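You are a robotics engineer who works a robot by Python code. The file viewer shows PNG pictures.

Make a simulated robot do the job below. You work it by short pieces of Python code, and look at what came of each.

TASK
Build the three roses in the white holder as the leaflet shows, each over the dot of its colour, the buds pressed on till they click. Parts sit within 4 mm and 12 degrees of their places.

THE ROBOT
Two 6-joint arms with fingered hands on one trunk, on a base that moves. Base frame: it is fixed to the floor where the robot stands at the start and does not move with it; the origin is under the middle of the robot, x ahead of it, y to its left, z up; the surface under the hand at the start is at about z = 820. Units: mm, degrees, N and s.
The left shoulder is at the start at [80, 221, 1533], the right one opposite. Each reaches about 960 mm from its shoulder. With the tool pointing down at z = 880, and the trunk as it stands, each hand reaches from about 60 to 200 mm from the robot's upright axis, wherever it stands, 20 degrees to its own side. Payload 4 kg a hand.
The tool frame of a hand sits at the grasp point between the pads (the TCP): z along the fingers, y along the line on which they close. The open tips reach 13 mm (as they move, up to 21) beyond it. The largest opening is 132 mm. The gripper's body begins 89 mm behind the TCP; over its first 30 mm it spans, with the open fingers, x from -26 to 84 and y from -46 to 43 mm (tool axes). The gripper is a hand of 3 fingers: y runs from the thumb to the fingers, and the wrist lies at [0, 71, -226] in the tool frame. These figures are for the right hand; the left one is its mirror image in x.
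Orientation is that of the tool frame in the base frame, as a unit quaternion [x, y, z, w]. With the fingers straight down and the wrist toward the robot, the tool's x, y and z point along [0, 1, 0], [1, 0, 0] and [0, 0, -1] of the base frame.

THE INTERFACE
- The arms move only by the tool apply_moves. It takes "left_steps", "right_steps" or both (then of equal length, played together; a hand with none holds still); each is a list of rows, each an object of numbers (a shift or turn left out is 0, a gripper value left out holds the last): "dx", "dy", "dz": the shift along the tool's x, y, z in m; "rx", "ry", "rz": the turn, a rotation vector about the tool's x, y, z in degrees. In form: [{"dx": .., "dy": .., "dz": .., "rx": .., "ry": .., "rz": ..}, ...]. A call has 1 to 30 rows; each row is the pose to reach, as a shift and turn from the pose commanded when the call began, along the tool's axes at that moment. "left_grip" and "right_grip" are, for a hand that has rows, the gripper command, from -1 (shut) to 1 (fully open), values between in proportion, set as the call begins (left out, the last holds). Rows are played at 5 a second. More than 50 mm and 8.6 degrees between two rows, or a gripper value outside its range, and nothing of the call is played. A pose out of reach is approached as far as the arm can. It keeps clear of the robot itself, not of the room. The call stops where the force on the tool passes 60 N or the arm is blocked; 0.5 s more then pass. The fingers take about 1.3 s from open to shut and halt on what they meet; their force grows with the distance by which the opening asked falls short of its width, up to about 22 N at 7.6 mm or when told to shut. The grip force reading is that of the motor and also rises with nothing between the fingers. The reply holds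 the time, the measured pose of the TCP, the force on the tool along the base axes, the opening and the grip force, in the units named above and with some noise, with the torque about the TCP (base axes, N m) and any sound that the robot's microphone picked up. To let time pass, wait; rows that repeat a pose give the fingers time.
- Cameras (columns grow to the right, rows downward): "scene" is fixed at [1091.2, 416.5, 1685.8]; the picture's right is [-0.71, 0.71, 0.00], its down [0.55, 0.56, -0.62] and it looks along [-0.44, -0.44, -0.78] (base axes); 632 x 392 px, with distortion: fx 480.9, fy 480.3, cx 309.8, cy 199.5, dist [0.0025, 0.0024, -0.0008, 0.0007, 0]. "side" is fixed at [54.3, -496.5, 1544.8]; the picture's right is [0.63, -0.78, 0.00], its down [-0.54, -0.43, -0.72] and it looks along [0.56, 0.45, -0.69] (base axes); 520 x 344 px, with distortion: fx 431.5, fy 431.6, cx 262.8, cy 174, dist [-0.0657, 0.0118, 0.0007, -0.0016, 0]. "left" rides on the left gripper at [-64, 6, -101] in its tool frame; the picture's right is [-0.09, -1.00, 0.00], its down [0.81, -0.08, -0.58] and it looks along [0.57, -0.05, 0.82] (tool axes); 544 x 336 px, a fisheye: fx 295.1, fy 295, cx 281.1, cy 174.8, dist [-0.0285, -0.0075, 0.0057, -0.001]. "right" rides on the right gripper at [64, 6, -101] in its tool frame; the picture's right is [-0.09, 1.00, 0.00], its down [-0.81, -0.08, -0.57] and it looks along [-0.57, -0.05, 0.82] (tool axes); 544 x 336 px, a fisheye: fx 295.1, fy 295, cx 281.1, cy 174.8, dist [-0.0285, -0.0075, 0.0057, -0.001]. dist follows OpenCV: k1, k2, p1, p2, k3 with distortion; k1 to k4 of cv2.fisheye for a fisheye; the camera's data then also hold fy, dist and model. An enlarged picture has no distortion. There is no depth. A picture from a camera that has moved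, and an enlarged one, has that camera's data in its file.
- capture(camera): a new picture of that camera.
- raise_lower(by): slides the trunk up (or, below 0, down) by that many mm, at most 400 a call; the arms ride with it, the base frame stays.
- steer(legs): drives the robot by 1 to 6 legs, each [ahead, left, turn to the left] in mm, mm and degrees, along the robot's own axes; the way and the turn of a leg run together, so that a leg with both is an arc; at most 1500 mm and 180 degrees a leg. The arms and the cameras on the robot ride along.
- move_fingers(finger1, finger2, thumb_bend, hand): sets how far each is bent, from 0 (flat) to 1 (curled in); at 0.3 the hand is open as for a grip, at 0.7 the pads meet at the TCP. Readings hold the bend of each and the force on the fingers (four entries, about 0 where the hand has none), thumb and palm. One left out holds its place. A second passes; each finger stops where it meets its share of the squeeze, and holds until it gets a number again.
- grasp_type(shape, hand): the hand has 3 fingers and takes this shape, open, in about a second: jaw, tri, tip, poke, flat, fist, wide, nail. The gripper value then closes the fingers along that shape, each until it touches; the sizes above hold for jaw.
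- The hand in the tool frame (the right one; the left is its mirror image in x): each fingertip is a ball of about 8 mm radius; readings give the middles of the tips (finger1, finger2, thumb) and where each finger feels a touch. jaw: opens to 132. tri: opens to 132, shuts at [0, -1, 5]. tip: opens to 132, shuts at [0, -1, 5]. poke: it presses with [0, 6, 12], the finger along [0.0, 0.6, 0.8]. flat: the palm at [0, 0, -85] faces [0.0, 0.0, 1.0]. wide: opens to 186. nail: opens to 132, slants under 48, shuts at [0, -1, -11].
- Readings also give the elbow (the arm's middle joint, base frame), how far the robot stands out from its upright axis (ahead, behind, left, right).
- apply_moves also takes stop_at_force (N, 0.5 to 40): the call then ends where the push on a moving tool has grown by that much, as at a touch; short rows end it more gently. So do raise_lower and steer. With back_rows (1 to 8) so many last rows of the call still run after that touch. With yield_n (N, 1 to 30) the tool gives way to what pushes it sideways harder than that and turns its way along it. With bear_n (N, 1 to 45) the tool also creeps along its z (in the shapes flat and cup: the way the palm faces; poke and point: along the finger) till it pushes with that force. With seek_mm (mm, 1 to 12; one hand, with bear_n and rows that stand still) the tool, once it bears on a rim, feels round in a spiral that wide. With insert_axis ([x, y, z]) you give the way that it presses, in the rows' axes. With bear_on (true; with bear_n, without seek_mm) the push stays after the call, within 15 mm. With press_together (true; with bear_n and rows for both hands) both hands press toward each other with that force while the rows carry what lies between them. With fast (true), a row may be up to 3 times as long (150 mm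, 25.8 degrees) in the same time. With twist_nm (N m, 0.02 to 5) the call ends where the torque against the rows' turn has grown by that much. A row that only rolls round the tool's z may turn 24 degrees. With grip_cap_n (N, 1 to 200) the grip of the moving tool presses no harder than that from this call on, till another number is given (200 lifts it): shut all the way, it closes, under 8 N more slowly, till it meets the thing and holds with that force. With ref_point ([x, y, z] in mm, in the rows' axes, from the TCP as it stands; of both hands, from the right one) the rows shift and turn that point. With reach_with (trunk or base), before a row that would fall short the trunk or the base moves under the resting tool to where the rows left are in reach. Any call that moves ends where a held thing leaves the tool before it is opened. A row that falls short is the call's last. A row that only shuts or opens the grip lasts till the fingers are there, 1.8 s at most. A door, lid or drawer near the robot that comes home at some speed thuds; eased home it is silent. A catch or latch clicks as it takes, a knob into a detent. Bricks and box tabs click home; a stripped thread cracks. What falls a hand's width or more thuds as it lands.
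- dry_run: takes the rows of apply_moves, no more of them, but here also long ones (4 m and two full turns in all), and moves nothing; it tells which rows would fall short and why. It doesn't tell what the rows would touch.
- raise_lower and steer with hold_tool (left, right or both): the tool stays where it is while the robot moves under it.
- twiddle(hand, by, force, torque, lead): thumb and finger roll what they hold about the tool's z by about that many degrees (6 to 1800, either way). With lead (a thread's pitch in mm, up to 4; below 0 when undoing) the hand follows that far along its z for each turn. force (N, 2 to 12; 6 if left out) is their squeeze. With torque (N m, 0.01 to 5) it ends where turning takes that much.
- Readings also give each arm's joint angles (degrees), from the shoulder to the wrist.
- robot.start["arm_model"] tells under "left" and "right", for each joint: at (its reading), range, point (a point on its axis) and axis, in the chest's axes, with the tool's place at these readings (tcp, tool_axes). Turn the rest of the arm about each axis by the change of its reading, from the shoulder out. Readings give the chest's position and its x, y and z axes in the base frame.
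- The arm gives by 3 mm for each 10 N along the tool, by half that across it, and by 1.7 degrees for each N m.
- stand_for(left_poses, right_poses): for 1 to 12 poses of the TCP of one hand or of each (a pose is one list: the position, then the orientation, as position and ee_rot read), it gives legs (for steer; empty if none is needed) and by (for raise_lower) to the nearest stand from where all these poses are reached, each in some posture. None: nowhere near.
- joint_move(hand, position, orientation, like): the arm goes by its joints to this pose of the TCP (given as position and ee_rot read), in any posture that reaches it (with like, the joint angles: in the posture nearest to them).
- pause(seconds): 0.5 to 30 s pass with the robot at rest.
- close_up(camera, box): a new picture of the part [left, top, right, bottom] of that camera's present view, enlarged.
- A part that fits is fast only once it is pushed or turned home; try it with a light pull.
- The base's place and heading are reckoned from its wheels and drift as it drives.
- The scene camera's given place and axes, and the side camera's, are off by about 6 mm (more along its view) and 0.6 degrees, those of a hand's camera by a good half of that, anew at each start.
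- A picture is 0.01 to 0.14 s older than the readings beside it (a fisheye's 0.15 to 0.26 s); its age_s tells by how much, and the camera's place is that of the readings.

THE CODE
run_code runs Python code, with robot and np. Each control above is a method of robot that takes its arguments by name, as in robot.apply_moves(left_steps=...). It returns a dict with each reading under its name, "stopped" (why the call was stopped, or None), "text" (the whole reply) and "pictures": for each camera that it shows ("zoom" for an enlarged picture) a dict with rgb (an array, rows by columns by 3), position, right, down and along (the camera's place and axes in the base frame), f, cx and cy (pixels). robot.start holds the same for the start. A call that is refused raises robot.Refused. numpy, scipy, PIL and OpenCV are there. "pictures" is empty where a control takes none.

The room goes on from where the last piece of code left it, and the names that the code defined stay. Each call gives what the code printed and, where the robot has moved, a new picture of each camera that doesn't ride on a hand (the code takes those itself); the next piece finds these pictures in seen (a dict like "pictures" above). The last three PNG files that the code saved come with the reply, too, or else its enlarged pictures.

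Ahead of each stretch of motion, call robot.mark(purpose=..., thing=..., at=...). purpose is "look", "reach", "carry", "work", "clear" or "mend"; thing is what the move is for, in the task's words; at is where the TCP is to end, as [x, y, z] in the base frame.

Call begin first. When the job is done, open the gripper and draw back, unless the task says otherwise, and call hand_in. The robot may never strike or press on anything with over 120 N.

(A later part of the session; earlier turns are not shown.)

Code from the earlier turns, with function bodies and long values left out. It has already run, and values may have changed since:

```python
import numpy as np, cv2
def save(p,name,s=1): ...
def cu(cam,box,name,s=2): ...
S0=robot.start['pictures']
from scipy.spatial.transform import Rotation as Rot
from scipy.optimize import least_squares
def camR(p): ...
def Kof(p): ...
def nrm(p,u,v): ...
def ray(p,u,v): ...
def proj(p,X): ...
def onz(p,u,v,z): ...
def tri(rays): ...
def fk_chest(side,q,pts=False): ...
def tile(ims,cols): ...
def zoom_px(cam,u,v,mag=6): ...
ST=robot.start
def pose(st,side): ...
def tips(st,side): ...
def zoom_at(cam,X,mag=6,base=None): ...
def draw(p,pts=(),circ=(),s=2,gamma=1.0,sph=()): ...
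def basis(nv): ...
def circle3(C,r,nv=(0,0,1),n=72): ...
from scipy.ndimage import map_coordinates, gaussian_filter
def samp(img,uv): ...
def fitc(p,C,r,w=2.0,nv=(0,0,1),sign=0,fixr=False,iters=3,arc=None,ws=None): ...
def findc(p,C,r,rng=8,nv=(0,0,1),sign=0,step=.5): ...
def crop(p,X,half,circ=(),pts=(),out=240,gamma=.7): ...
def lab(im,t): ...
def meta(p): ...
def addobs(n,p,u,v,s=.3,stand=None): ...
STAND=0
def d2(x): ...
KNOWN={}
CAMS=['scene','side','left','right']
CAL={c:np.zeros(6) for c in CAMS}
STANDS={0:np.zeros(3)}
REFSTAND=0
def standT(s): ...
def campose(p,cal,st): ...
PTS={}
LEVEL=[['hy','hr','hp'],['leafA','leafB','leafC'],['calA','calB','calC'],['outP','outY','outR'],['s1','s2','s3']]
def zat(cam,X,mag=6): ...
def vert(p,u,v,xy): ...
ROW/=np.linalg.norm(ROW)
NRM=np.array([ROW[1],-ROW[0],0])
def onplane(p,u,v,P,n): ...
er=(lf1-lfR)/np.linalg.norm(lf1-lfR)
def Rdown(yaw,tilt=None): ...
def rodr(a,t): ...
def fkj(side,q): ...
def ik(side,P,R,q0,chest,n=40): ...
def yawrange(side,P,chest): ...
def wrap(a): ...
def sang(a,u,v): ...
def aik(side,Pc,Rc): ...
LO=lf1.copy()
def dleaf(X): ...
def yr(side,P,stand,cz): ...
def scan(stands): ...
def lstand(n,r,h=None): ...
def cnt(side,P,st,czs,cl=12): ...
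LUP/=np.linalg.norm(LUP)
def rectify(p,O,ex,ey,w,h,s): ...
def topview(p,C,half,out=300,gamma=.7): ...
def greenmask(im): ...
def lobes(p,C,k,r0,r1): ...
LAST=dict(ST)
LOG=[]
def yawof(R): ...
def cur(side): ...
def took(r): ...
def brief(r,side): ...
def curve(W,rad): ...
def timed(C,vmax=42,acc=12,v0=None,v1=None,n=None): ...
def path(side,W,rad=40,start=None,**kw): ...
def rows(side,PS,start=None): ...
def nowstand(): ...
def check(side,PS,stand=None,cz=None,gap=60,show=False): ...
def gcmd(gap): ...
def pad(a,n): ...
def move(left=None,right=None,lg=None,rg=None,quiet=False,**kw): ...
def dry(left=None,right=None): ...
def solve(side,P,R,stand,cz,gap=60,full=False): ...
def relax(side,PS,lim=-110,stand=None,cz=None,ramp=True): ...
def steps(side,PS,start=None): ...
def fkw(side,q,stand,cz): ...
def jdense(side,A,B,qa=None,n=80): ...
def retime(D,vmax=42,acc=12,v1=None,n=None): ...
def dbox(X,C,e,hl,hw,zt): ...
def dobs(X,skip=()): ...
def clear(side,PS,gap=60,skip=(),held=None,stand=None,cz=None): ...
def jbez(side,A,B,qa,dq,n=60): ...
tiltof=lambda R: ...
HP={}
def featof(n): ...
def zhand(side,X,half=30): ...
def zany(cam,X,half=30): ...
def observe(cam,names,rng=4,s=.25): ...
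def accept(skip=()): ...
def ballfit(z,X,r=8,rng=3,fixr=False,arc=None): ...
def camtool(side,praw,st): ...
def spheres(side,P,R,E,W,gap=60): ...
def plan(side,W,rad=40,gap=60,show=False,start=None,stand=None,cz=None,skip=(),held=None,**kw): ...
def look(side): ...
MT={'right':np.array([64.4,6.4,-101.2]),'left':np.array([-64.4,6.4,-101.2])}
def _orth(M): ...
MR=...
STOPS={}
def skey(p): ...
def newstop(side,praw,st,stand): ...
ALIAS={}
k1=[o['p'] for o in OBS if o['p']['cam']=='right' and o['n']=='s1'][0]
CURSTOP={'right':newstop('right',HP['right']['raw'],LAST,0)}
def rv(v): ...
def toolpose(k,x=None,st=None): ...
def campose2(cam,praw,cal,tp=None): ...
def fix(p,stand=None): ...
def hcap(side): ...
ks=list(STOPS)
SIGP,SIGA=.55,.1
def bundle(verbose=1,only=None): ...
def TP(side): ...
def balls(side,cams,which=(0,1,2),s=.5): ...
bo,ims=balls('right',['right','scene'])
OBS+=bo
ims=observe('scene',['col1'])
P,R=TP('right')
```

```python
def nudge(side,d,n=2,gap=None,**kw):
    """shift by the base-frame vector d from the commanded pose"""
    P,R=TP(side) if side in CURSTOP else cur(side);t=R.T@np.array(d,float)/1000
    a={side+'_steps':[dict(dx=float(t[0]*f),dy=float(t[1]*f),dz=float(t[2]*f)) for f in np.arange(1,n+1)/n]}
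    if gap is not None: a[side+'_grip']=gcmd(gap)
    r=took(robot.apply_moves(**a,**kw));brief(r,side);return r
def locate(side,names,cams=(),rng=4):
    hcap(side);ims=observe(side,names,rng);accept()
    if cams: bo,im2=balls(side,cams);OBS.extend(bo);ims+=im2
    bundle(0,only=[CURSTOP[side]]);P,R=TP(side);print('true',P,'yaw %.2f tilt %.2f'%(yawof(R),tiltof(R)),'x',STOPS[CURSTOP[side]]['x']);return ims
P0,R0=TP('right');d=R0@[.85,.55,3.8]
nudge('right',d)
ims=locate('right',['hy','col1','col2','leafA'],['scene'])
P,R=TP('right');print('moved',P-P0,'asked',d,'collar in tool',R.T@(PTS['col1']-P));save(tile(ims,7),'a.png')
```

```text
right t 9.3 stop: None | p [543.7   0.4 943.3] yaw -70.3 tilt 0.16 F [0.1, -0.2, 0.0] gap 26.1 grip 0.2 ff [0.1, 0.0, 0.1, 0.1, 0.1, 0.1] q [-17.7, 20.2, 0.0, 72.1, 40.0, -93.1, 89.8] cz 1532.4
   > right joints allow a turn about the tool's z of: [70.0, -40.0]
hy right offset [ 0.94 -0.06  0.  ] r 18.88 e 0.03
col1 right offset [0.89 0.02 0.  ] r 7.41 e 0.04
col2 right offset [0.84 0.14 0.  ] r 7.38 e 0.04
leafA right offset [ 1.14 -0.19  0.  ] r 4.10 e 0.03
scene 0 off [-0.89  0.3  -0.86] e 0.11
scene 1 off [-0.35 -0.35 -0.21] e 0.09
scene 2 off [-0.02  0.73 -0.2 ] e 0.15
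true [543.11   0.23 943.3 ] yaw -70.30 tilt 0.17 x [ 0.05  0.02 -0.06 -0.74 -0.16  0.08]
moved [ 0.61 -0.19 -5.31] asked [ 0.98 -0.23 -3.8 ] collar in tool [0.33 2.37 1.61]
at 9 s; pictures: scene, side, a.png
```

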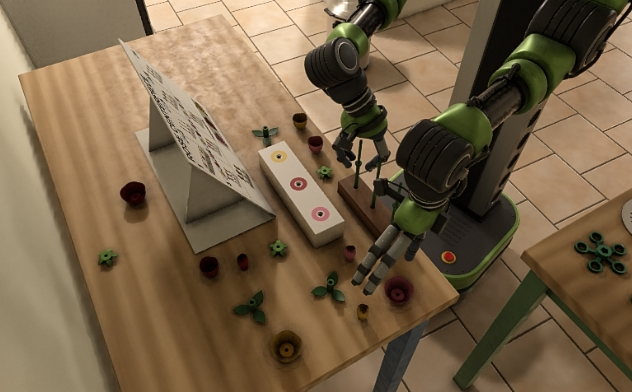

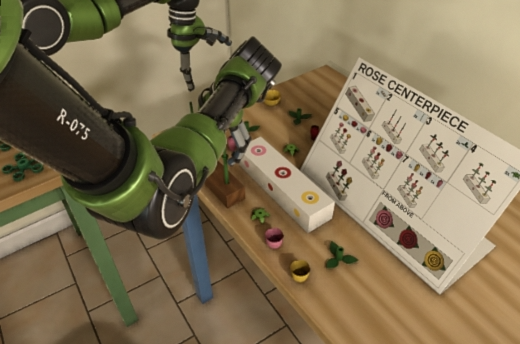

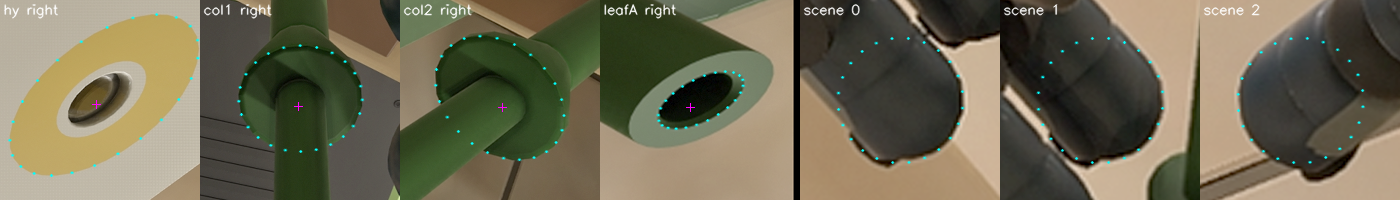

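```python
def shut(side,cap,n=1):
    r=took(robot.apply_moves(**{side+'_steps':[dict(dz=0.)]*n,side+'_grip':-1,'grip_cap_n':cap}));brief(r,side);print(r[side+'_fingertips']);return r
def views(side,X,half=30,cams=None,out=500,circ=(),pts=()):
    ims=[]
    for cam in cams or(side,'scene'):
        z=zany(cam,X,half*1.1)
        if z is not None: ims.append(lab(crop(z,X,half,out=out,circ=circ,pts=pts),cam))
    return ims
r=shut('right',6);hcap('right')
save(tile(views('right',PTS['col1'],28,circ=[(PTS['col1'],7.4)],out=600),2),'a.png')
```

```text
right t 10.7 stop: None | p [543.9   0.4 943.5] yaw -70.3 tilt 0.16 F [-1.3, 0.6, 0.1] gap 5.5 grip 4.1 ff [1.3, 2.4, 0.0, 0.1, 3.7, 0.1] q [-17.7, 20.2, 0.0, 72.1, 40.0, -93.1, 89.8] cz 1532.4
   > left_mean force: [0.1, 0.24, -0.1]
   > right_mean force: [-0.14, -0.07, 0.09]
   > right_touch: [[4.9, 7.5, 5.4], [-6.9, 8.9, 4.9], [-0.6, -2.9, 4.2]]
   > right joints allow a turn about the tool's z of: [70.0, -40.0]
[[11.4, 11.1, 5.4], [-11.5, 12.9, 5.5], [-0.2, -9.9, 4.6]]
at 11 s; pictures: scene, side, a.png
```

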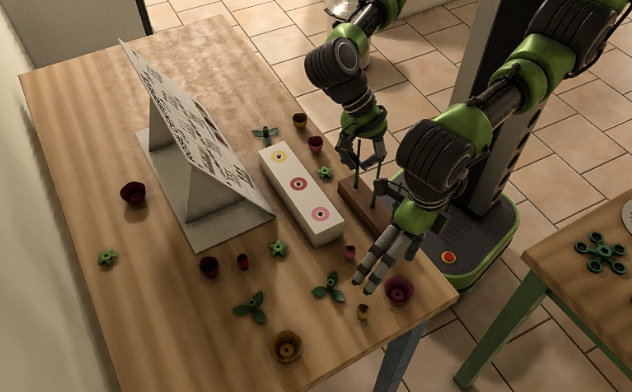

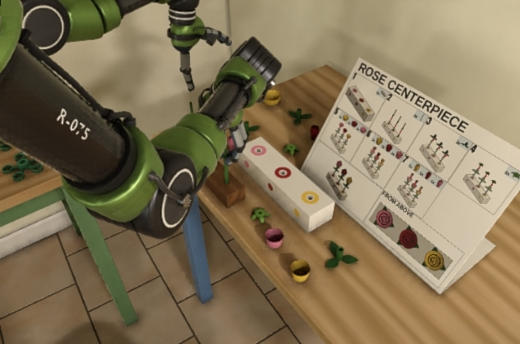

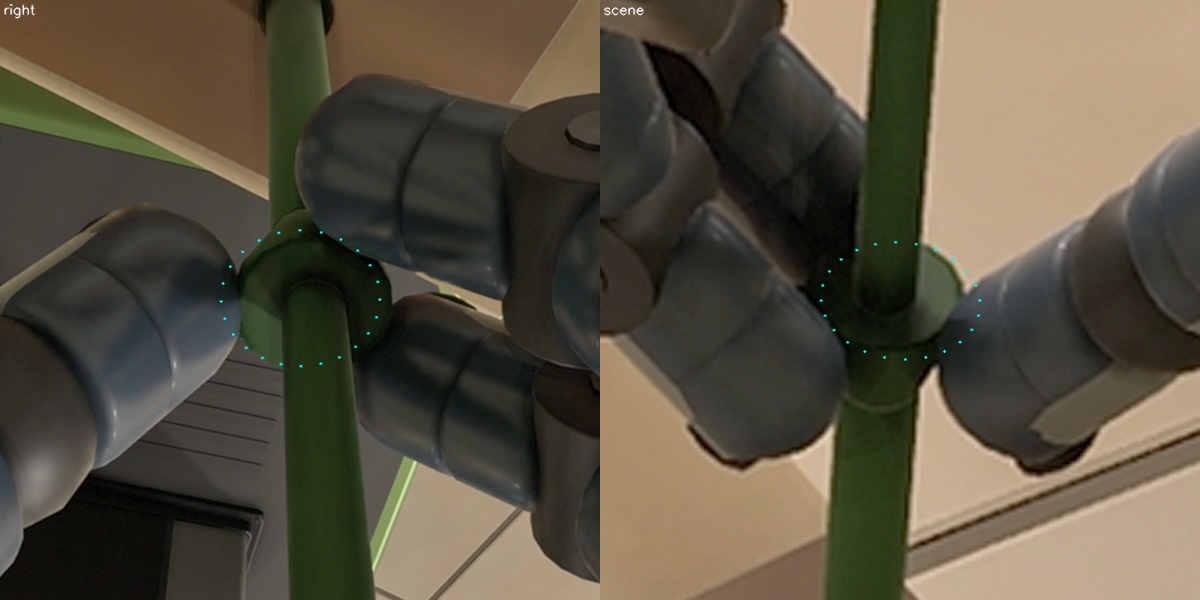

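```python
p=cur('right')[0];G=PTS['hy'][:2]-3.5*Rdown(-85)[:2,1]
PR=plan('right',[(p[0],p[1],1022,-70),(*G,1016,-85)],rad=28,gap=6,skip=('s1',),acc=7)
for P,R in PR[:7]: print(P)
robot.mark(purpose='carry',thing='first stem',at=[*G,945])
r=move(right=PR);hcap('right')
X=np.r_[PTS['hy'][:2],890]
save(tile(views('right',X,25,cams=['right','scene','side'],out=420,pts=[PTS['hy']])+views('right',cur('right')[0],25,cams=['right','scene','side'],out=420),3),'a.png')
```

```text
right rows 14 joint margin 11@8 leaflet 134@13 max dq 4 end q [   3.   26.    0.   76.   41. -104.   92.]
   clear [('s2', (17, 0)), ('rack', (74, 0)), ('s3', (74, 1)), ('holder', (82, 0))] steps 34 2.7
[543.9    0.4  948.67]
[543.9    0.4  960.24]
[543.9    0.4  978.23]
[ 544.16   -0.28 1002.58]
[ 551.65  -20.07 1021.14]
[ 563.65  -51.76 1020.24]
[ 574.35  -80.04 1019.28]
right t 13.9 stop: None | p [ 611.6 -178.6 1014.2] yaw -84.7 tilt 0.16 F [0.2, 0.1, 0.2] gap 5.5 grip 4.4 ff [1.8, 3.2, 0.0, 0.0, 4.4, 0.1] q [2.9, 24.9, 0.0, 77.0, 41.1, -104.3, 91.5] cz 1533.1
   > right_touch: [[5.2, 8.2, 4.9], [-6.1, 9.2, 4.6], [-0.9, -3.6, 4.0]]
   > right joints allow a turn about the tool's z of: [80.0, -20.0]
at 14 s; pictures: scene, side, a.png
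```

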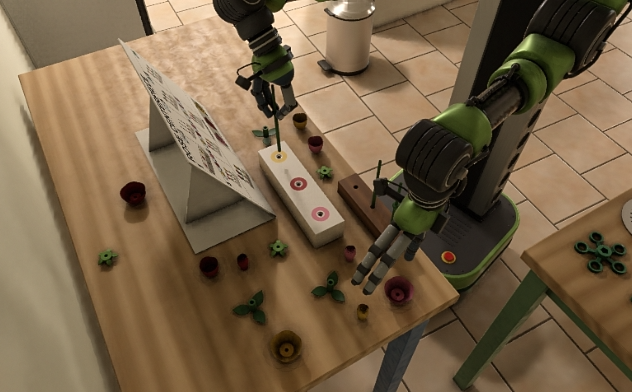

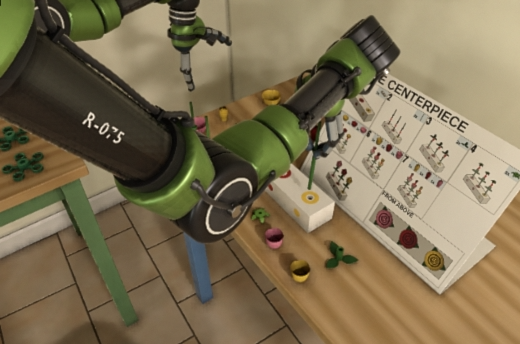

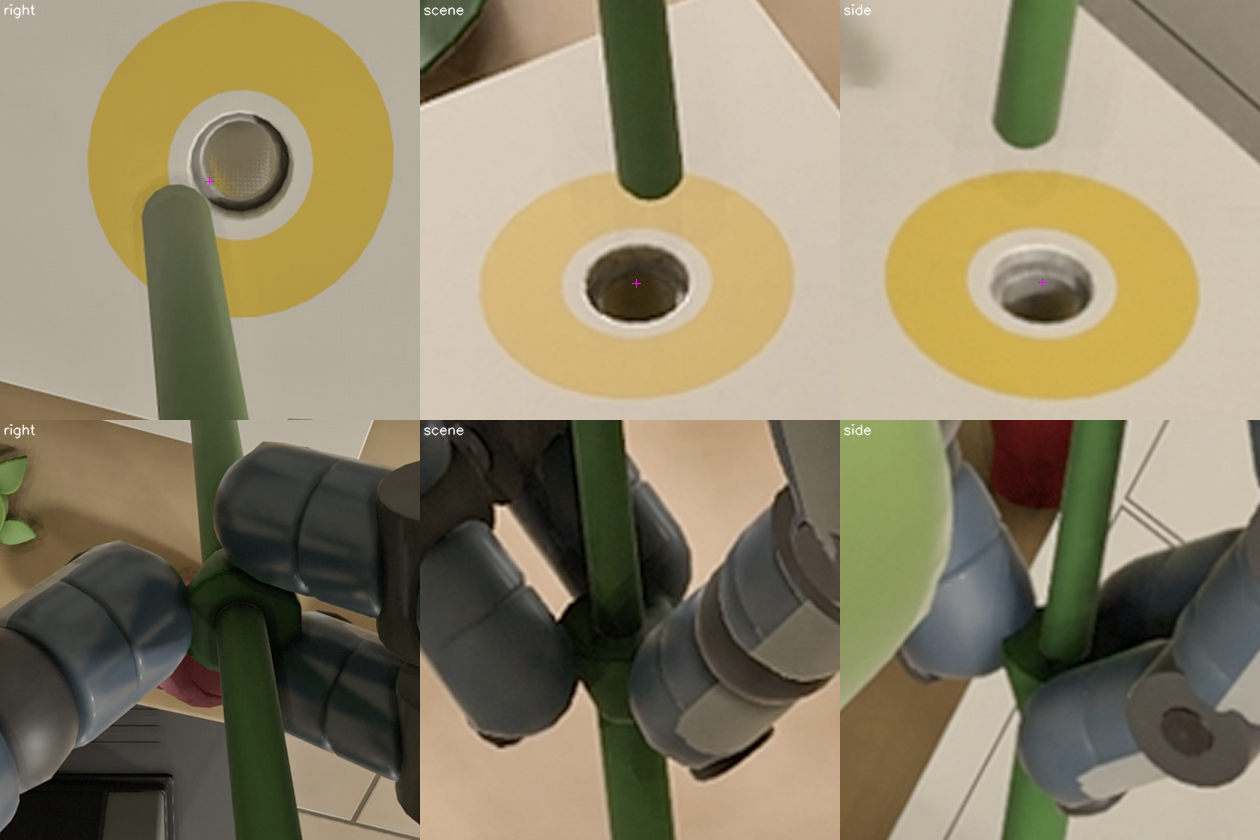

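```python
old=HP['right']['raw'];h=hcap('right');print(old['position'],h['raw']['position'],old['age_s'],h['raw']['age_s'],len(STOPS))
ims=observe('right',['hy','hr','calA','leafA'],rng=6)
save(tile(ims,6),'a.png')
```

```text
[ 677.  -176.7 1114.4] [ 677.  -176.7 1114.4] 0.253 0.253 6
hy right offset [ 1.71 -3.8   0.  ] r 18.90 e 0.02
hr right offset [ 2.02 -3.75  0.  ] r 18.85 e 0.02
calA right offset [ 1.79 -3.49  0.  ] r 3.52 e 0.02
leafA right offset [ 1.35 -4.01  0.  ] r 3.96 e 0.10
at 14 s; pictures: a.png
```

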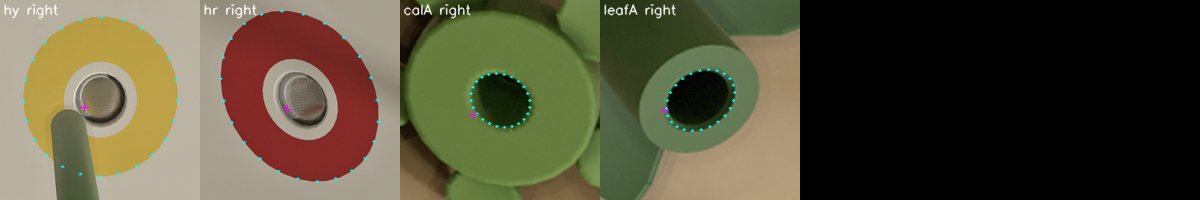

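```python
ks=list(STOPS);print([(i,k) for i,k in enumerate(ks)])
stale=[ks[3],ks[4]]
OBS[:]=[o for o in OBS if not(o.get('on') in stale and o['p']['cam']=='scene')]
OBS[:]=[o for o in OBS if not(o['p']['cam']=='right' and 'loc' not in o and ALIAS[skey(o['p'])] in stale)]
for k in list(STOPS)[5:]:
    STOPS.pop(k)
def settle(): took(robot.pause(seconds=.5))
p0=cur('right')[0];settle();print(p0,cur('right')[0])
hcap('right');ims=observe('right',['hy','hr','calA','leafA'],rng=6);accept()
bo,im2=balls('right',['scene','right'],which=(0,2));OBS+=bo
bundle(1);print(STOPS[CURSTOP['right']]);save(tile(ims+im2,4),'a.png')
```

```text
[(0, ('right', np.float64(660.5), np.float64(-207.1), np.float64(1085.7))), (1, ('left', np.float64(686.4), np.float64(156.1), np.float64(1095.0))), (2, ('right', np.float64(605.6), np.float64(-1.1), np.float64(1144.9))), (3, ('right', np.float64(606.4), np.float64(16.3), np.float64(1049.1))), (4, ('right', np.float64(607.0), np.float64(16.1), np.float64(1044.2))), (5, ('right', np.float64(677.0), np.float64(-176.7), np.float64(1114.4)))]
[ 611.6 -178.6 1014.2] [ 611.8 -178.8 1014.3]
hy right offset [ 1.06 -1.17  0.  ] r 18.89 e 0.02
hr right offset [ 1.12 -1.16  0.  ] r 18.83 e 0.02
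calA right offset [ 1.12 -1.19  0.  ] r 3.51 e 0.03
leafA right offset [ 1.06 -1.44  0.  ] r 3.97 e 0.07
scene 0 off [-0.66  0.39 -0.82] e 0.13
scene 2 off [ 0.    1.12 -0.88] e 0.14
right 0 off [-1.26 -2.24 -0.53] e 0.09
right 2 off [0.17 0.64 0.2 ] e 0.09
scene [-0.23 -0.25  0.19 -5.57 -0.88 -2.48] +- [0.11 0.1  0.09 1.79 1.83 2.05]
side [-0.12 -0.02 -0.12  2.75 -3.61 -0.37] +- [0.1  0.11 0.09 1.83 1.61 1.97]
left [ 0.06 -0.03 -0.05 -0.65 -1.24  0.13] +- [0.23 0.24 0.24 2.03 1.48 3.85]
right [-0.35 -0.5   0.06  1.12  1.1   0.38] +- [0.13 0.12 0.1  0.36 0.39 0.67]
  resid ball0 right [ 2.17 -1.35]
chi2 67.4 dof 128
{'side': 'right', 'P': array([ 611.98, -177.63, 1013.87]), 'R': array([[ 1.  ,  0.09, -0.  ],
       [ 0.09, -1.  , -0.  ],
       [-0.  ,  0.  , -1.  ]]), 'stand': 0, 'x': array([ 0.08,  0.05, -0.01, -0.46,  0.16,  0.4 ]), 't': 14.4, 'read': array([ 611.8, -178.8, 1014.3]), 'camp': array([ 612.17, -176.47, 1013.44])}
at 14 s; pictures: scene, side, a.png
```

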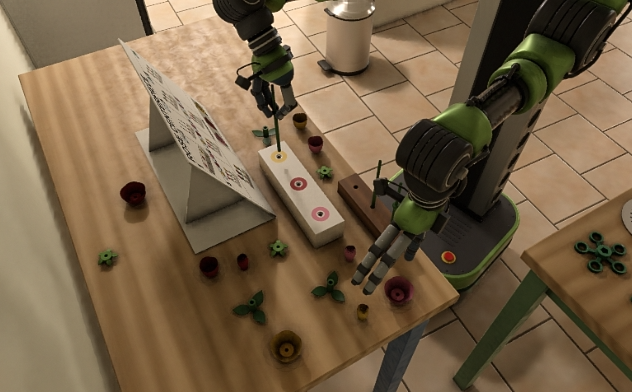

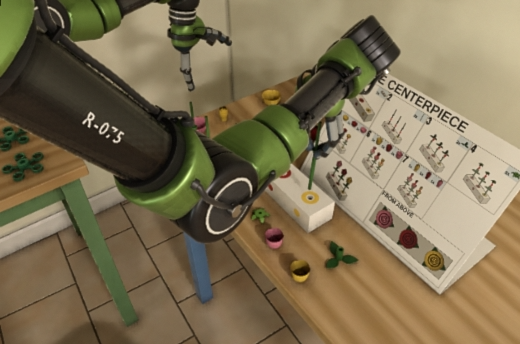

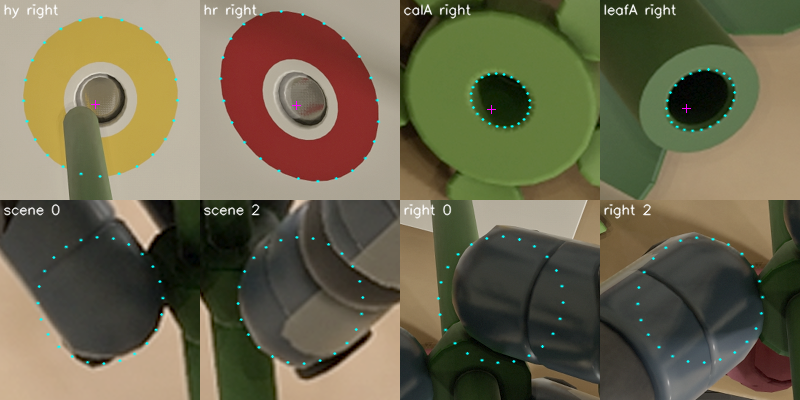

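```python
OBS[:]=[o for o in OBS if not(o['n']=='ball0' and o['p']['cam']=='right' and o.get('on')==CURSTOP['right'])];bundle(0)
def rodrays(z,A,B,r,win=5,n=14):
    img=gaussian_filter(z['rgb'].astype(float),(.7,.7,0));H,W=img.shape[:2];out=[];ax=(B-A)/np.linalg.norm(B-A)
    for f in np.linspace(0,1,n):
        X=A+(B-A)*f;e=np.cross(ax,X-z['position']);e/=np.linalg.norm(e);st=.05;s=np.arange(-win-r-1,win+r+1,st);uv=proj(z,X+np.outer(s,e))
        if uv.min()<1 or uv[:,0].max()>W-2 or uv[:,1].max()>H-2: continue
        v=samp(img,uv);gr=(v[:,1]+3)/(np.maximum(v[:,0],v[:,2])+3)>1.13;G=np.linalg.norm(np.gradient(np.sqrt(v+4),axis=0),axis=1);k=int(round(r/st));m=int(.45/st)
        c=np.arange(k+2*m,len(s)-k-2*m);cs=np.r_[0,np.cumsum(gr)]
        ins=(cs[c+k-m]-cs[c-k+m])/(2*k-2*m);outs=(cs[c+k+2*m]-cs[c+k+m]+cs[c-k-m]-cs[c-k-2*m])/(2*m)
        sc_=np.sqrt(G[c-k]*G[c+k])*(ins>.7)*(outs<.6)
        if sc_.max()<=0: continue
        j=c[sc_.argmax()];a=j-k-m+G[j-k-m:j-k+m+1].argmax();b=j+k-m+G[j+k-m:j+k+m+1].argmax()
        if abs((s[b]-s[a])/2-r)>.45: continue
        Y=X+e*(s[a]+s[b])/2;d=Y-z['position'];out.append((z['position'],d/np.linalg.norm(d),X[2],(s[b]-s[a])/2))
    return out
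def fitrod(cams,A,B,r,win=5,verbose=True,slope=None,n=14):
    A,B=np.array(A,float),np.array(B,float);M=(A+B)/2;zs={c:zany(c,M,np.linalg.norm(B-A)/2+12) for c in cams};RS={}
    for c,z in zs.items():
        if z is not None: RS[c]=rodrays(z,A,B,r,win,n)
    def res(q,c):
        P=np.r_[q[:2],A[2]];u=np.r_[q[2:],1.];return np.array([(P-o)@np.cross(d,u)/np.linalg.norm(np.cross(d,u)) for o,d,_,_ in RS[c]])
    q0=np.r_[A[:2],(B-A)[:2]/(B-A)[2]]
    s=least_squares(lambda q:np.concatenate([res(q,c) for c in RS]+[(q-q0)*[.01,.01,.3,.3] if slope is None else np.r_[(q-q0)[:2]*.01,(q[2:]-slope)*1e3]]),q0,loss='soft_l1',f_scale=.2);q=s.x
    if verbose: print('rod at z=%.0f'%A[2],q[:2],'lean deg',np.degrees(q[2:]),{c:(len(RS[c]),round(float(np.mean(res(q,c))),2),round(float(np.std(res(q,c))),2),round(float(np.mean([x[3] for x in RS[c]])),2)) for c in RS if RS[c]})
    return (lambda zz:np.r_[q[:2]+q[2:]*(zz-A[2]),zz]),zs
hy=PTS['hy'];ax,zs=fitrod(['right','scene','side'],[hy[0],hy[1]+3,905],[hy[0],hy[1]+1,985],4)
print('hole',hy,'foot',ax(897),'collar',ax(1012),'TP',TP('right')[0])
ims=[]
for c in('right','scene','side'):
    z=zany(c,ax(890),25);ims.append(crop(z,ax(890),22,out=420,circ=[(ax(897),4),(ax(920),4),(hy,6)]))
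save(tile(ims,3),'a.png')
```

```text
rod at z=905 [ 611.91 -176.68] lean deg [-0.77 -2.84] {'right': (4, 0.07, 0.05, 3.91), 'scene': (14, 0.02, 0.08, 3.75), 'side': (14, 0.01, 0.15, 3.77)}
hole [ 611.08 -181.04  876.18] foot [ 612.02 -176.28  897.  ] collar [ 610.47 -181.98 1012.  ] TP [ 611.52 -177.5  1014.32]
at 14 s; pictures: a.png
```

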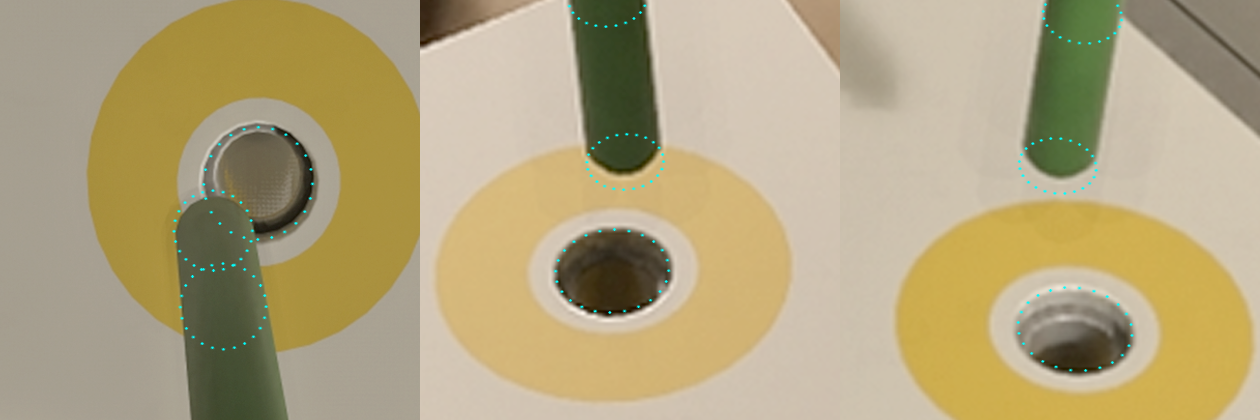

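```python
def align_rot(u,target=(0,0,1)):
    u=np.array(u,float)/np.linalg.norm(u);t=np.array(target,float)/np.linalg.norm(target);c=np.cross(u,t);return c/max(np.linalg.norm(c),1e-9)*np.arcsin(min(1,np.linalg.norm(c)))
def carry_rows(side,X,rot,pts,fr):
    """held point X goes through pts; turned by rot*fr about it"""
    P,R=TP(side);o=[]
    for Y,f in zip(pts,fr):
        Q=Rot.from_rotvec(rot*f).as_matrix();o.append((np.array(Y)+Q@(P-X),Q@R))
    return rows(side,o,start=(P,R))
def run(side,rw,gap=None,**kw):
    a={side+'_steps':rw}
    if gap is not None: a[side+'_grip']=gcmd(gap)
    r=took(robot.apply_moves(**a,**kw));brief(r,side);return r
def stem_in(side,ax,foot_z,H,zs):
    F=ax(foot_z);rot=align_rot(ax(1000)-ax(900));top=np.r_[H[:2],887]
    pts=[F+(top-F)*f for f in(.35,.72,1)]+[np.r_[H[:2],z] for z in zs];fr=[.35,.72]+[1]*(len(zs)+1)
    return run(side,carry_rows(side,F,rot,pts,fr),stop_at_force=3)
robot.mark(purpose='carry',thing='first stem',at=[611,-177,951])
r=stem_in('right',ax,898,PTS['hy'],[883,879,874.5,870,865,860,855,850,846,843]+list(np.arange(841,822,-1.5)))
hcap('right');save(tile(views('right',np.r_[PTS['hy'][:2],915],65,cams=['scene','side'],out=600),2),'a.png')
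```

```text
right t 16.6 stop: stopped in row 8 (right hand): the force on the tool changed by as much as was asked; the commanded pose now lies on the row's line, as far along as the tool got | p [ 613.4 -178.1  990.6] yaw -84.8 tilt 3.04 F [-0.5, -0.4, -0.3] gap 4.7 grip 6.6 ff [1.9, 2.5, 0.1, 0.0, 3.7, 0.0] q [1.7, 25.3, 0.0, 73.0, 37.6, -101.5, 90.1] cz 1533.0
   > right_touch: [[6.3, 7.5, 1.8], [-5.8, 8.6, 1.9], [0.3, -0.7, 1.3]]
   > right joints allow a turn about the tool's z of: [80.0, -20.0]
   > stopped in row 8 (right hand): the force on the tool changed by as much as was asked; the commanded pose now lies on the row's line, as far along as the tool got
at 17 s; pictures: scene, side, a.png
```

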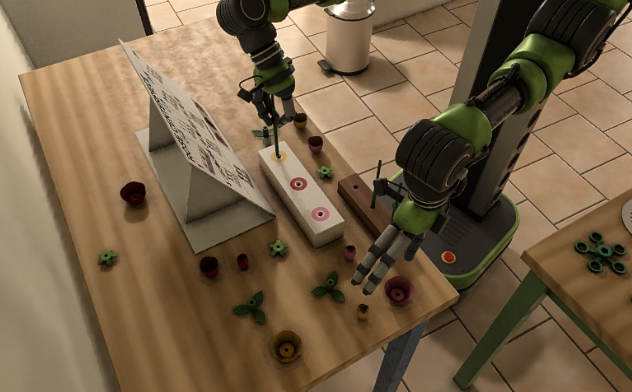

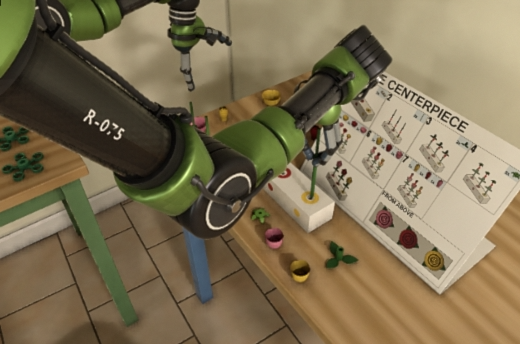

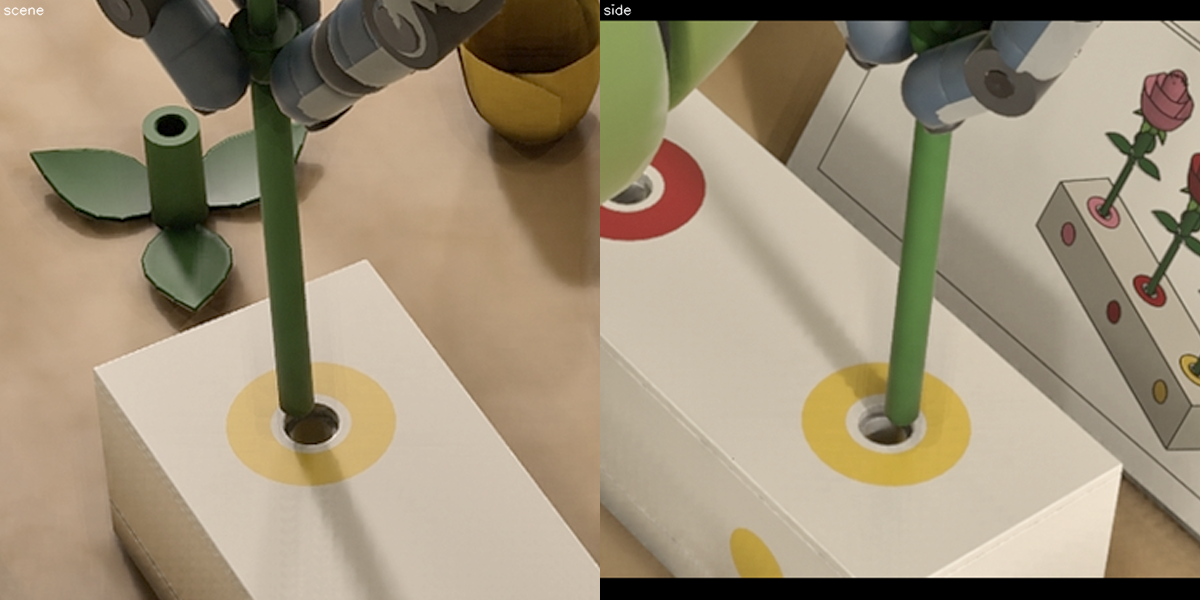

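```python
settle();brief(LAST,'right');ims=locate('right',['hr','calA','leafA'])
hy=PTS['hy'];ax,zs=fitrod(['right','scene','side'],[hy[0]+3,hy[1]-3,885],[hy[0]+2,hy[1]-2,965],4)
P,R=TP('right');print('hole',hy,'foot',ax(877),'collar',ax(990),R.T@(ax(990)-P),R.T@(ax(877)-P))
ims=[]
for c in('right','scene','side'):
    z=zany(c,ax(880),20);ims.append(crop(z,ax(880),14,out=420,circ=[(ax(877),4),(hy,6)]))
ims+=views('right',ax(988),20,cams=['right','scene','side'],out=420,circ=[(ax(993),7.4)])
save(tile(ims,3),'a.png');print(LAST['right_fingertips'])
```

```text
right t 17.1 stop: None | p [ 613.3 -178.1  990.6] yaw -84.8 tilt 3.04 F [0.7, -0.6, -0.5] gap 4.2 grip 6.5 ff [2.1, 2.6, 0.1, 0.0, 3.8, 0.0] q [1.7, 25.3, 0.0, 73.0, 37.6, -101.5, 90.1] cz 1533.1
   > left_mean force: [-0.04, -0.04, 0.32]
   > right_mean force: [0.05, -0.09, 0.32]
   > right_touch: [[5.6, 8.0, 1.7], [-6.6, 8.1, 3.0], [-0.7, -1.0, 1.1]]
hr right offset [ 1.03 -0.23  0.  ] r 18.85 e 0.02
calA right offset [ 0.9  -0.09  0.  ] r 3.54 e 0.02
leafA right offset [ 0.69 -0.32  0.  ] r 3.99 e 0.07
true [ 612.86 -177.49  991.06] yaw -84.70 tilt 3.11 x [ 0.03  0.03  0.04 -0.77  0.15 -0.09]
rod at z=885 [ 611.52 -183.02] lean deg [ 0.73 -0.14] {'right': (3, 0.0, 0.08, 3.83), 'scene': (12, -0.03, 0.21, 3.83), 'side': (13, 0.0, 0.04, 3.71)}
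hole [ 611.08 -181.04  876.18] foot [ 611.41 -183.    877.  ] collar [ 612.86 -183.27  990.  ] [-0.51  5.69  1.36] [  0.39  -0.39 114.2 ]
[[12.3, 10.7, 4.9], [-12.9, 10.9, 5.2], [0.2, -8.2, 3.2]]
at 17 s; pictures: scene, side, a.png
```

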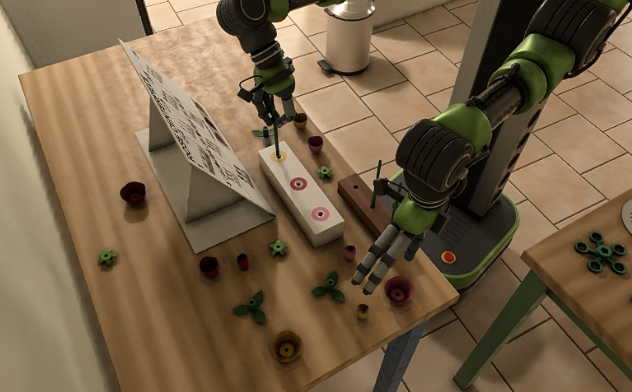

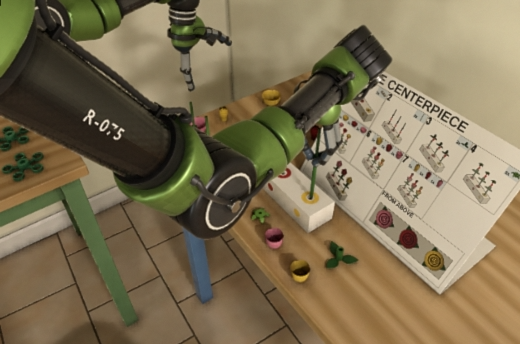

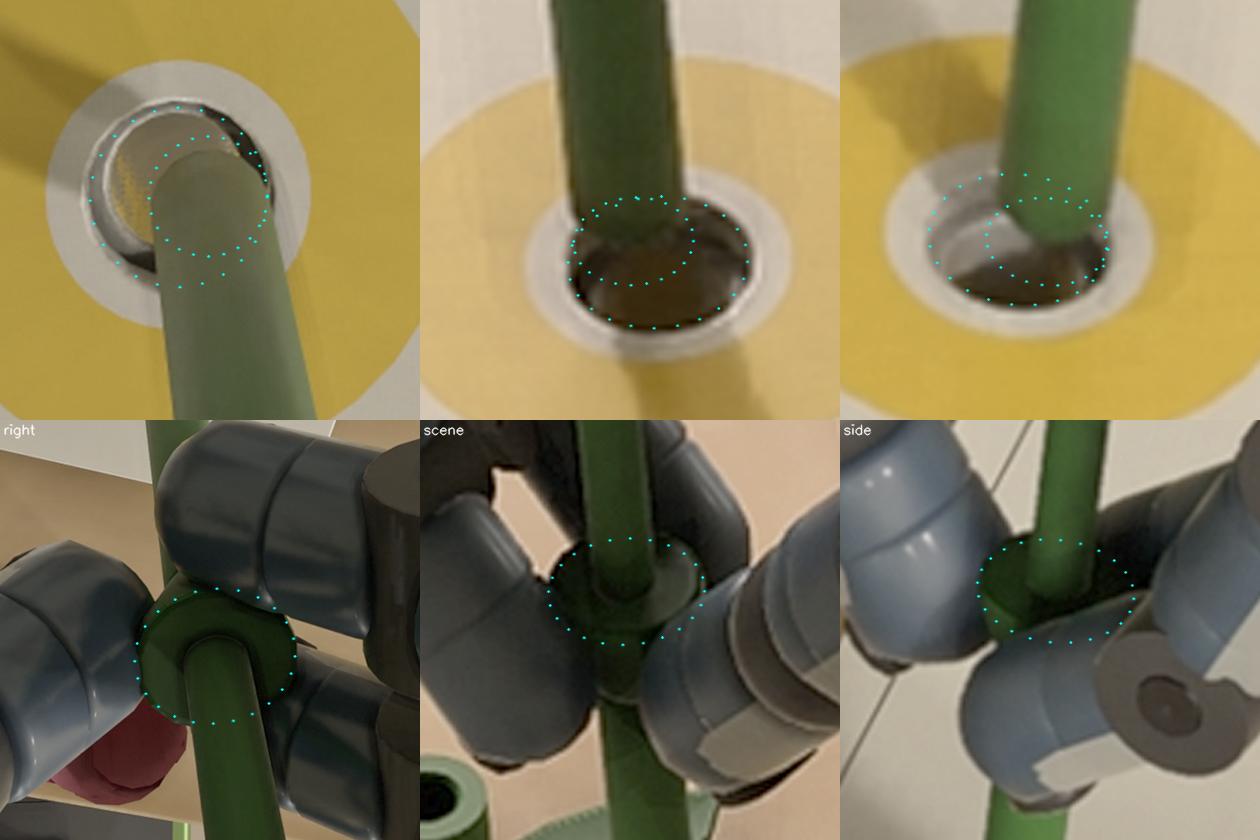

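```python
robot.mark(purpose='mend',thing='first stem',at=[612,-175.5,991])
F=ax(880);rot=align_rot(ax(1000)-ax(900));Tg=np.r_[hy[:2],880]
r=run('right',carry_rows('right',F,rot,[F+(Tg-F)*f for f in(.5,1)],[.5,1]));settle()
ims=locate('right',['hr','calA','leafA'])
ax,zs=fitrod(['right','scene','side'],[hy[0],hy[1],886],[hy[0],hy[1],965],4)
print('foot-hole',ax(880)-hy)
ims=[]
for c in('right','scene','side'):
    z=zany(c,ax(880),20);ims.append(crop(z,ax(880),14,out=420,circ=[(ax(880),4),(hy,6)]))
save(tile(ims,3),'a.png')
```

```text
right t 17.9 stop: None | p [ 611.5 -174.3  991.8] yaw -84.7 tilt 3.00 F [-0.1, -0.4, -0.4] gap 4.2 grip 6.4 ff [2.0, 2.6, 0.0, 0.0, 3.7, 0.0] q [1.3, 24.5, 0.0, 74.2, 37.6, -101.2, 90.2] cz 1533.1
   > right_touch: [[6.2, 8.2, 1.5], [-5.8, 7.6, 3.3], [0.7, -0.6, 1.2]]
   > right joints allow a turn about the tool's z of: [80.0, -20.0]
hr right offset [0.69 0.56 0.  ] r 18.94 e 0.02
calA right offset [0.58 0.59 0.  ] r 3.54 e 0.02
leafA right offset [0.85 0.47 0.  ] r 3.54 e 0.01
true [ 610.68 -174.64  991.3 ] yaw -84.75 tilt 3.01 x [-0.05  0.04 -0.01 -0.6  -0.36 -0.07]
rod at z=886 [ 611.   -180.04] lean deg [-0.35 -0.48] {'right': (3, 0.04, 0.1, 3.99), 'scene': (12, 0.03, 0.13, 3.73), 'side': (13, -0.01, 0.17, 3.74)}
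foot-hole [-0.04  1.05  3.82]
at 18 s; pictures: scene, side, a.png
```

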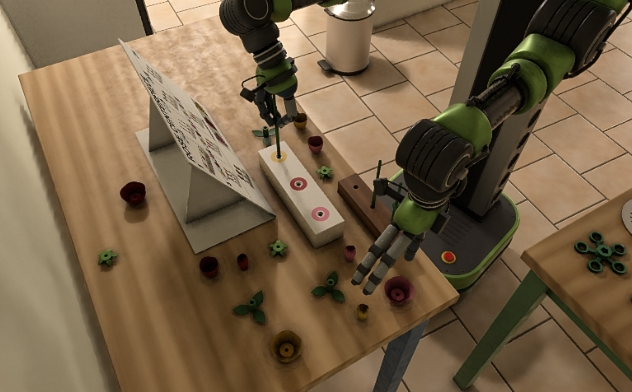

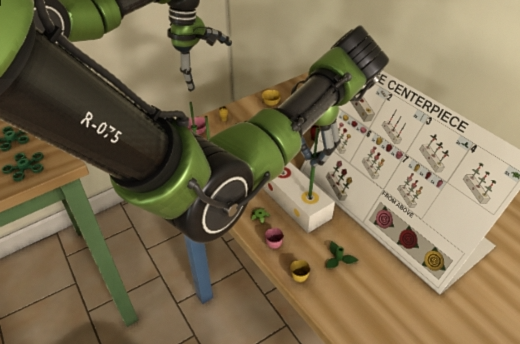

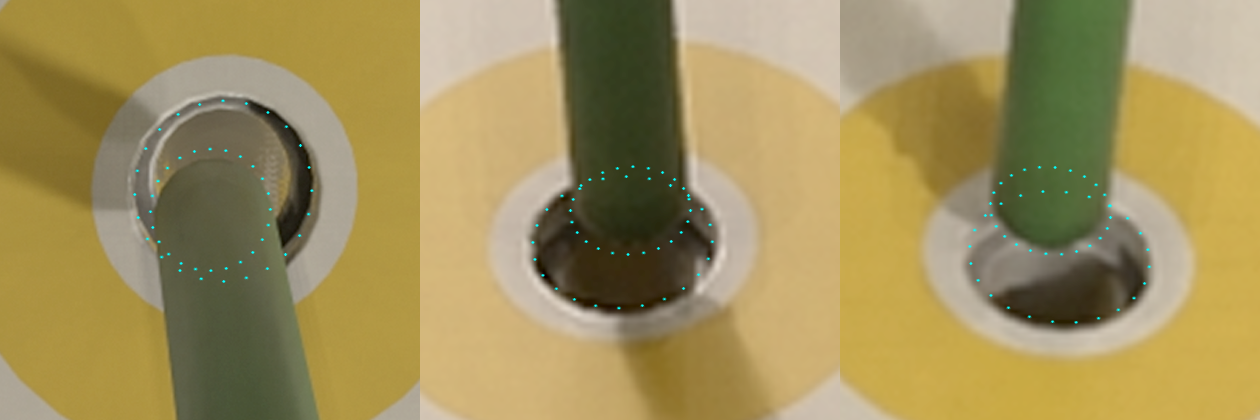

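```python
robot.mark(purpose='carry',thing='first stem',at=[611,-175.5,948])
F=ax(880);zsq=[879,877.5,876,874,872,869,865,860,855,850,846,843]+list(np.arange(841,822,-1.5))
pts=[np.r_[hy[0],hy[1]+.2,z] for z in zsq]
r=run('right',carry_rows('right',F,np.zeros(3),pts,[0]*len(pts)),stop_at_force=2.5)
hcap('right');save(tile(views('right',np.r_[PTS['hy'][:2],925],65,cams=['scene','side'],out=600),2),'a.png')
```

```text
right t 23.9 stop: stopped in row 25 (right hand): the held thing left the tool; the commanded pose is now the measured one | p [ 610.5 -175.5  936.4] yaw -84.7 tilt 2.99 F [-0.5, 0.8, 0.2] gap 0.0 grip 4.3 ff [0.0, 0.0, 0.1, 0.1, 1.0, 0.0] q [1.5, 25.0, 0.0, 64.2, 36.9, -93.7, 84.3] cz 1533.1
   > right_touch: [-, -, [0.6, 2.3, 2.7]]
   > right joints allow a turn about the tool's z of: [80.0, -70.0]
   > stopped in row 25 (right hand): the held thing left the tool; the commanded pose is now the measured one
at 24 s; pictures: scene, side, a.png
```

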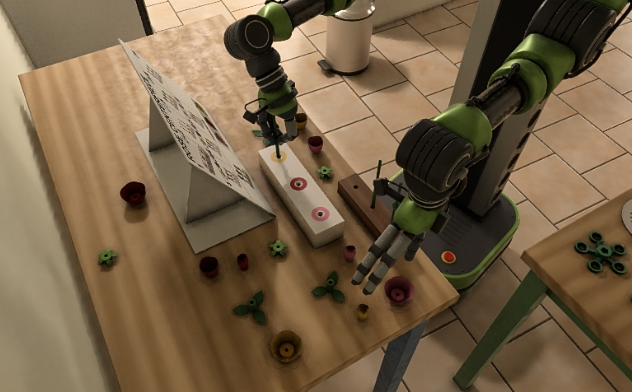

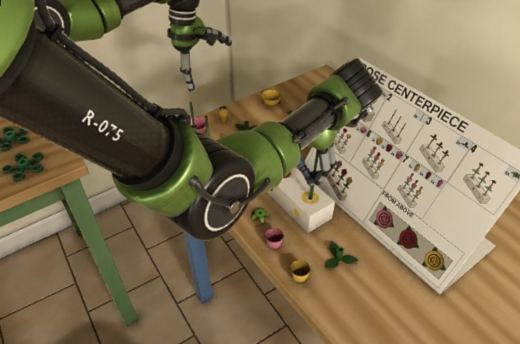

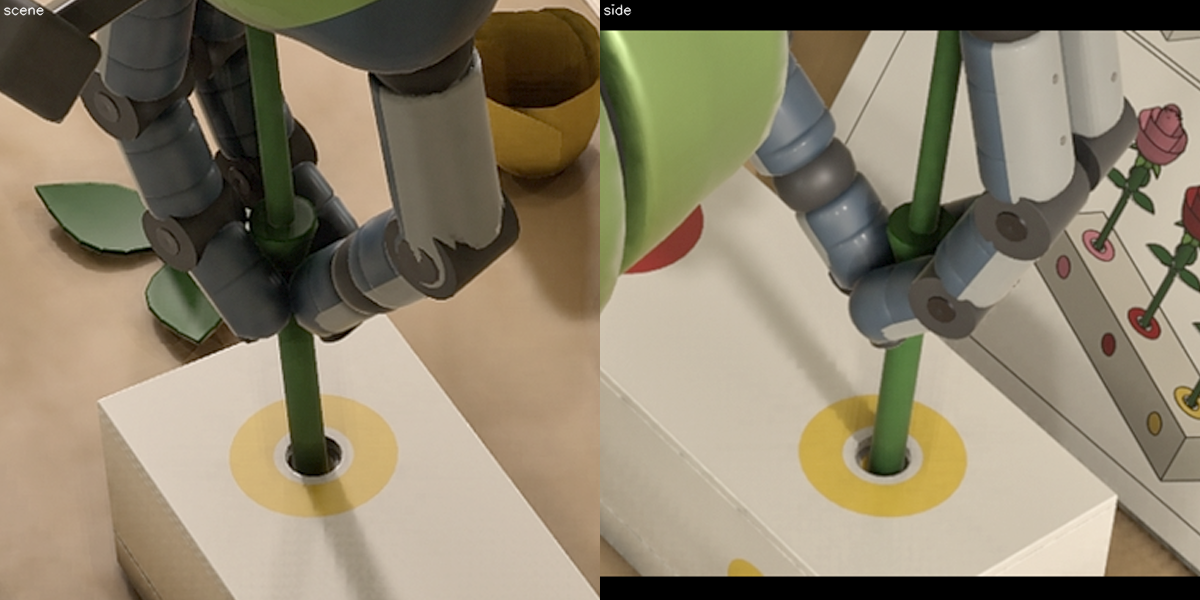

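```python
settle();hcap('right')
ax,zs=fitrod(['right','scene','side'],[hy[0],hy[1],884],[hy[0],hy[1],915],4)
ax2,zs=fitrod(['right','scene','side'],[hy[0],hy[1]-2,965],[hy[0],hy[1]-3,1010],3)
ims=views('right',ax2(955),20,cams=['right','scene','side'],out=400,circ=[(ax2(956),7.4)])
save(tile(ims,3),'a.png')
z=fix(zoom_px('side',432,155,6));save(rectify(z,LO-er*210+LUP*265,-er,-LUP,100,85,11),'b.png')
X=np.r_[hy[:2],0]-ROW*40-NRM*35
for cam in('side',):
    z=zat(cam,X+[0,0,850],6);save(draw(z),'c.png');zside=z
```

```text
rod at z=884 [ 611.36 -182.35] lean deg [ 0.84 -1.66] {'scene': (14, -0.0, 0.07, 3.73), 'side': (12, -0.0, 0.08, 3.73)}
rod at z=965 [ 613.52 -183.79] lean deg [ 0.42 -1.66] {'right': (14, -0.06, 0.06, 3.0), 'scene': (13, -0.88, 2.08, 3.03), 'side': (13, -0.13, 0.13, 2.77)}
at 24 s; pictures: scene, side, a.png, b.png, c.png
```

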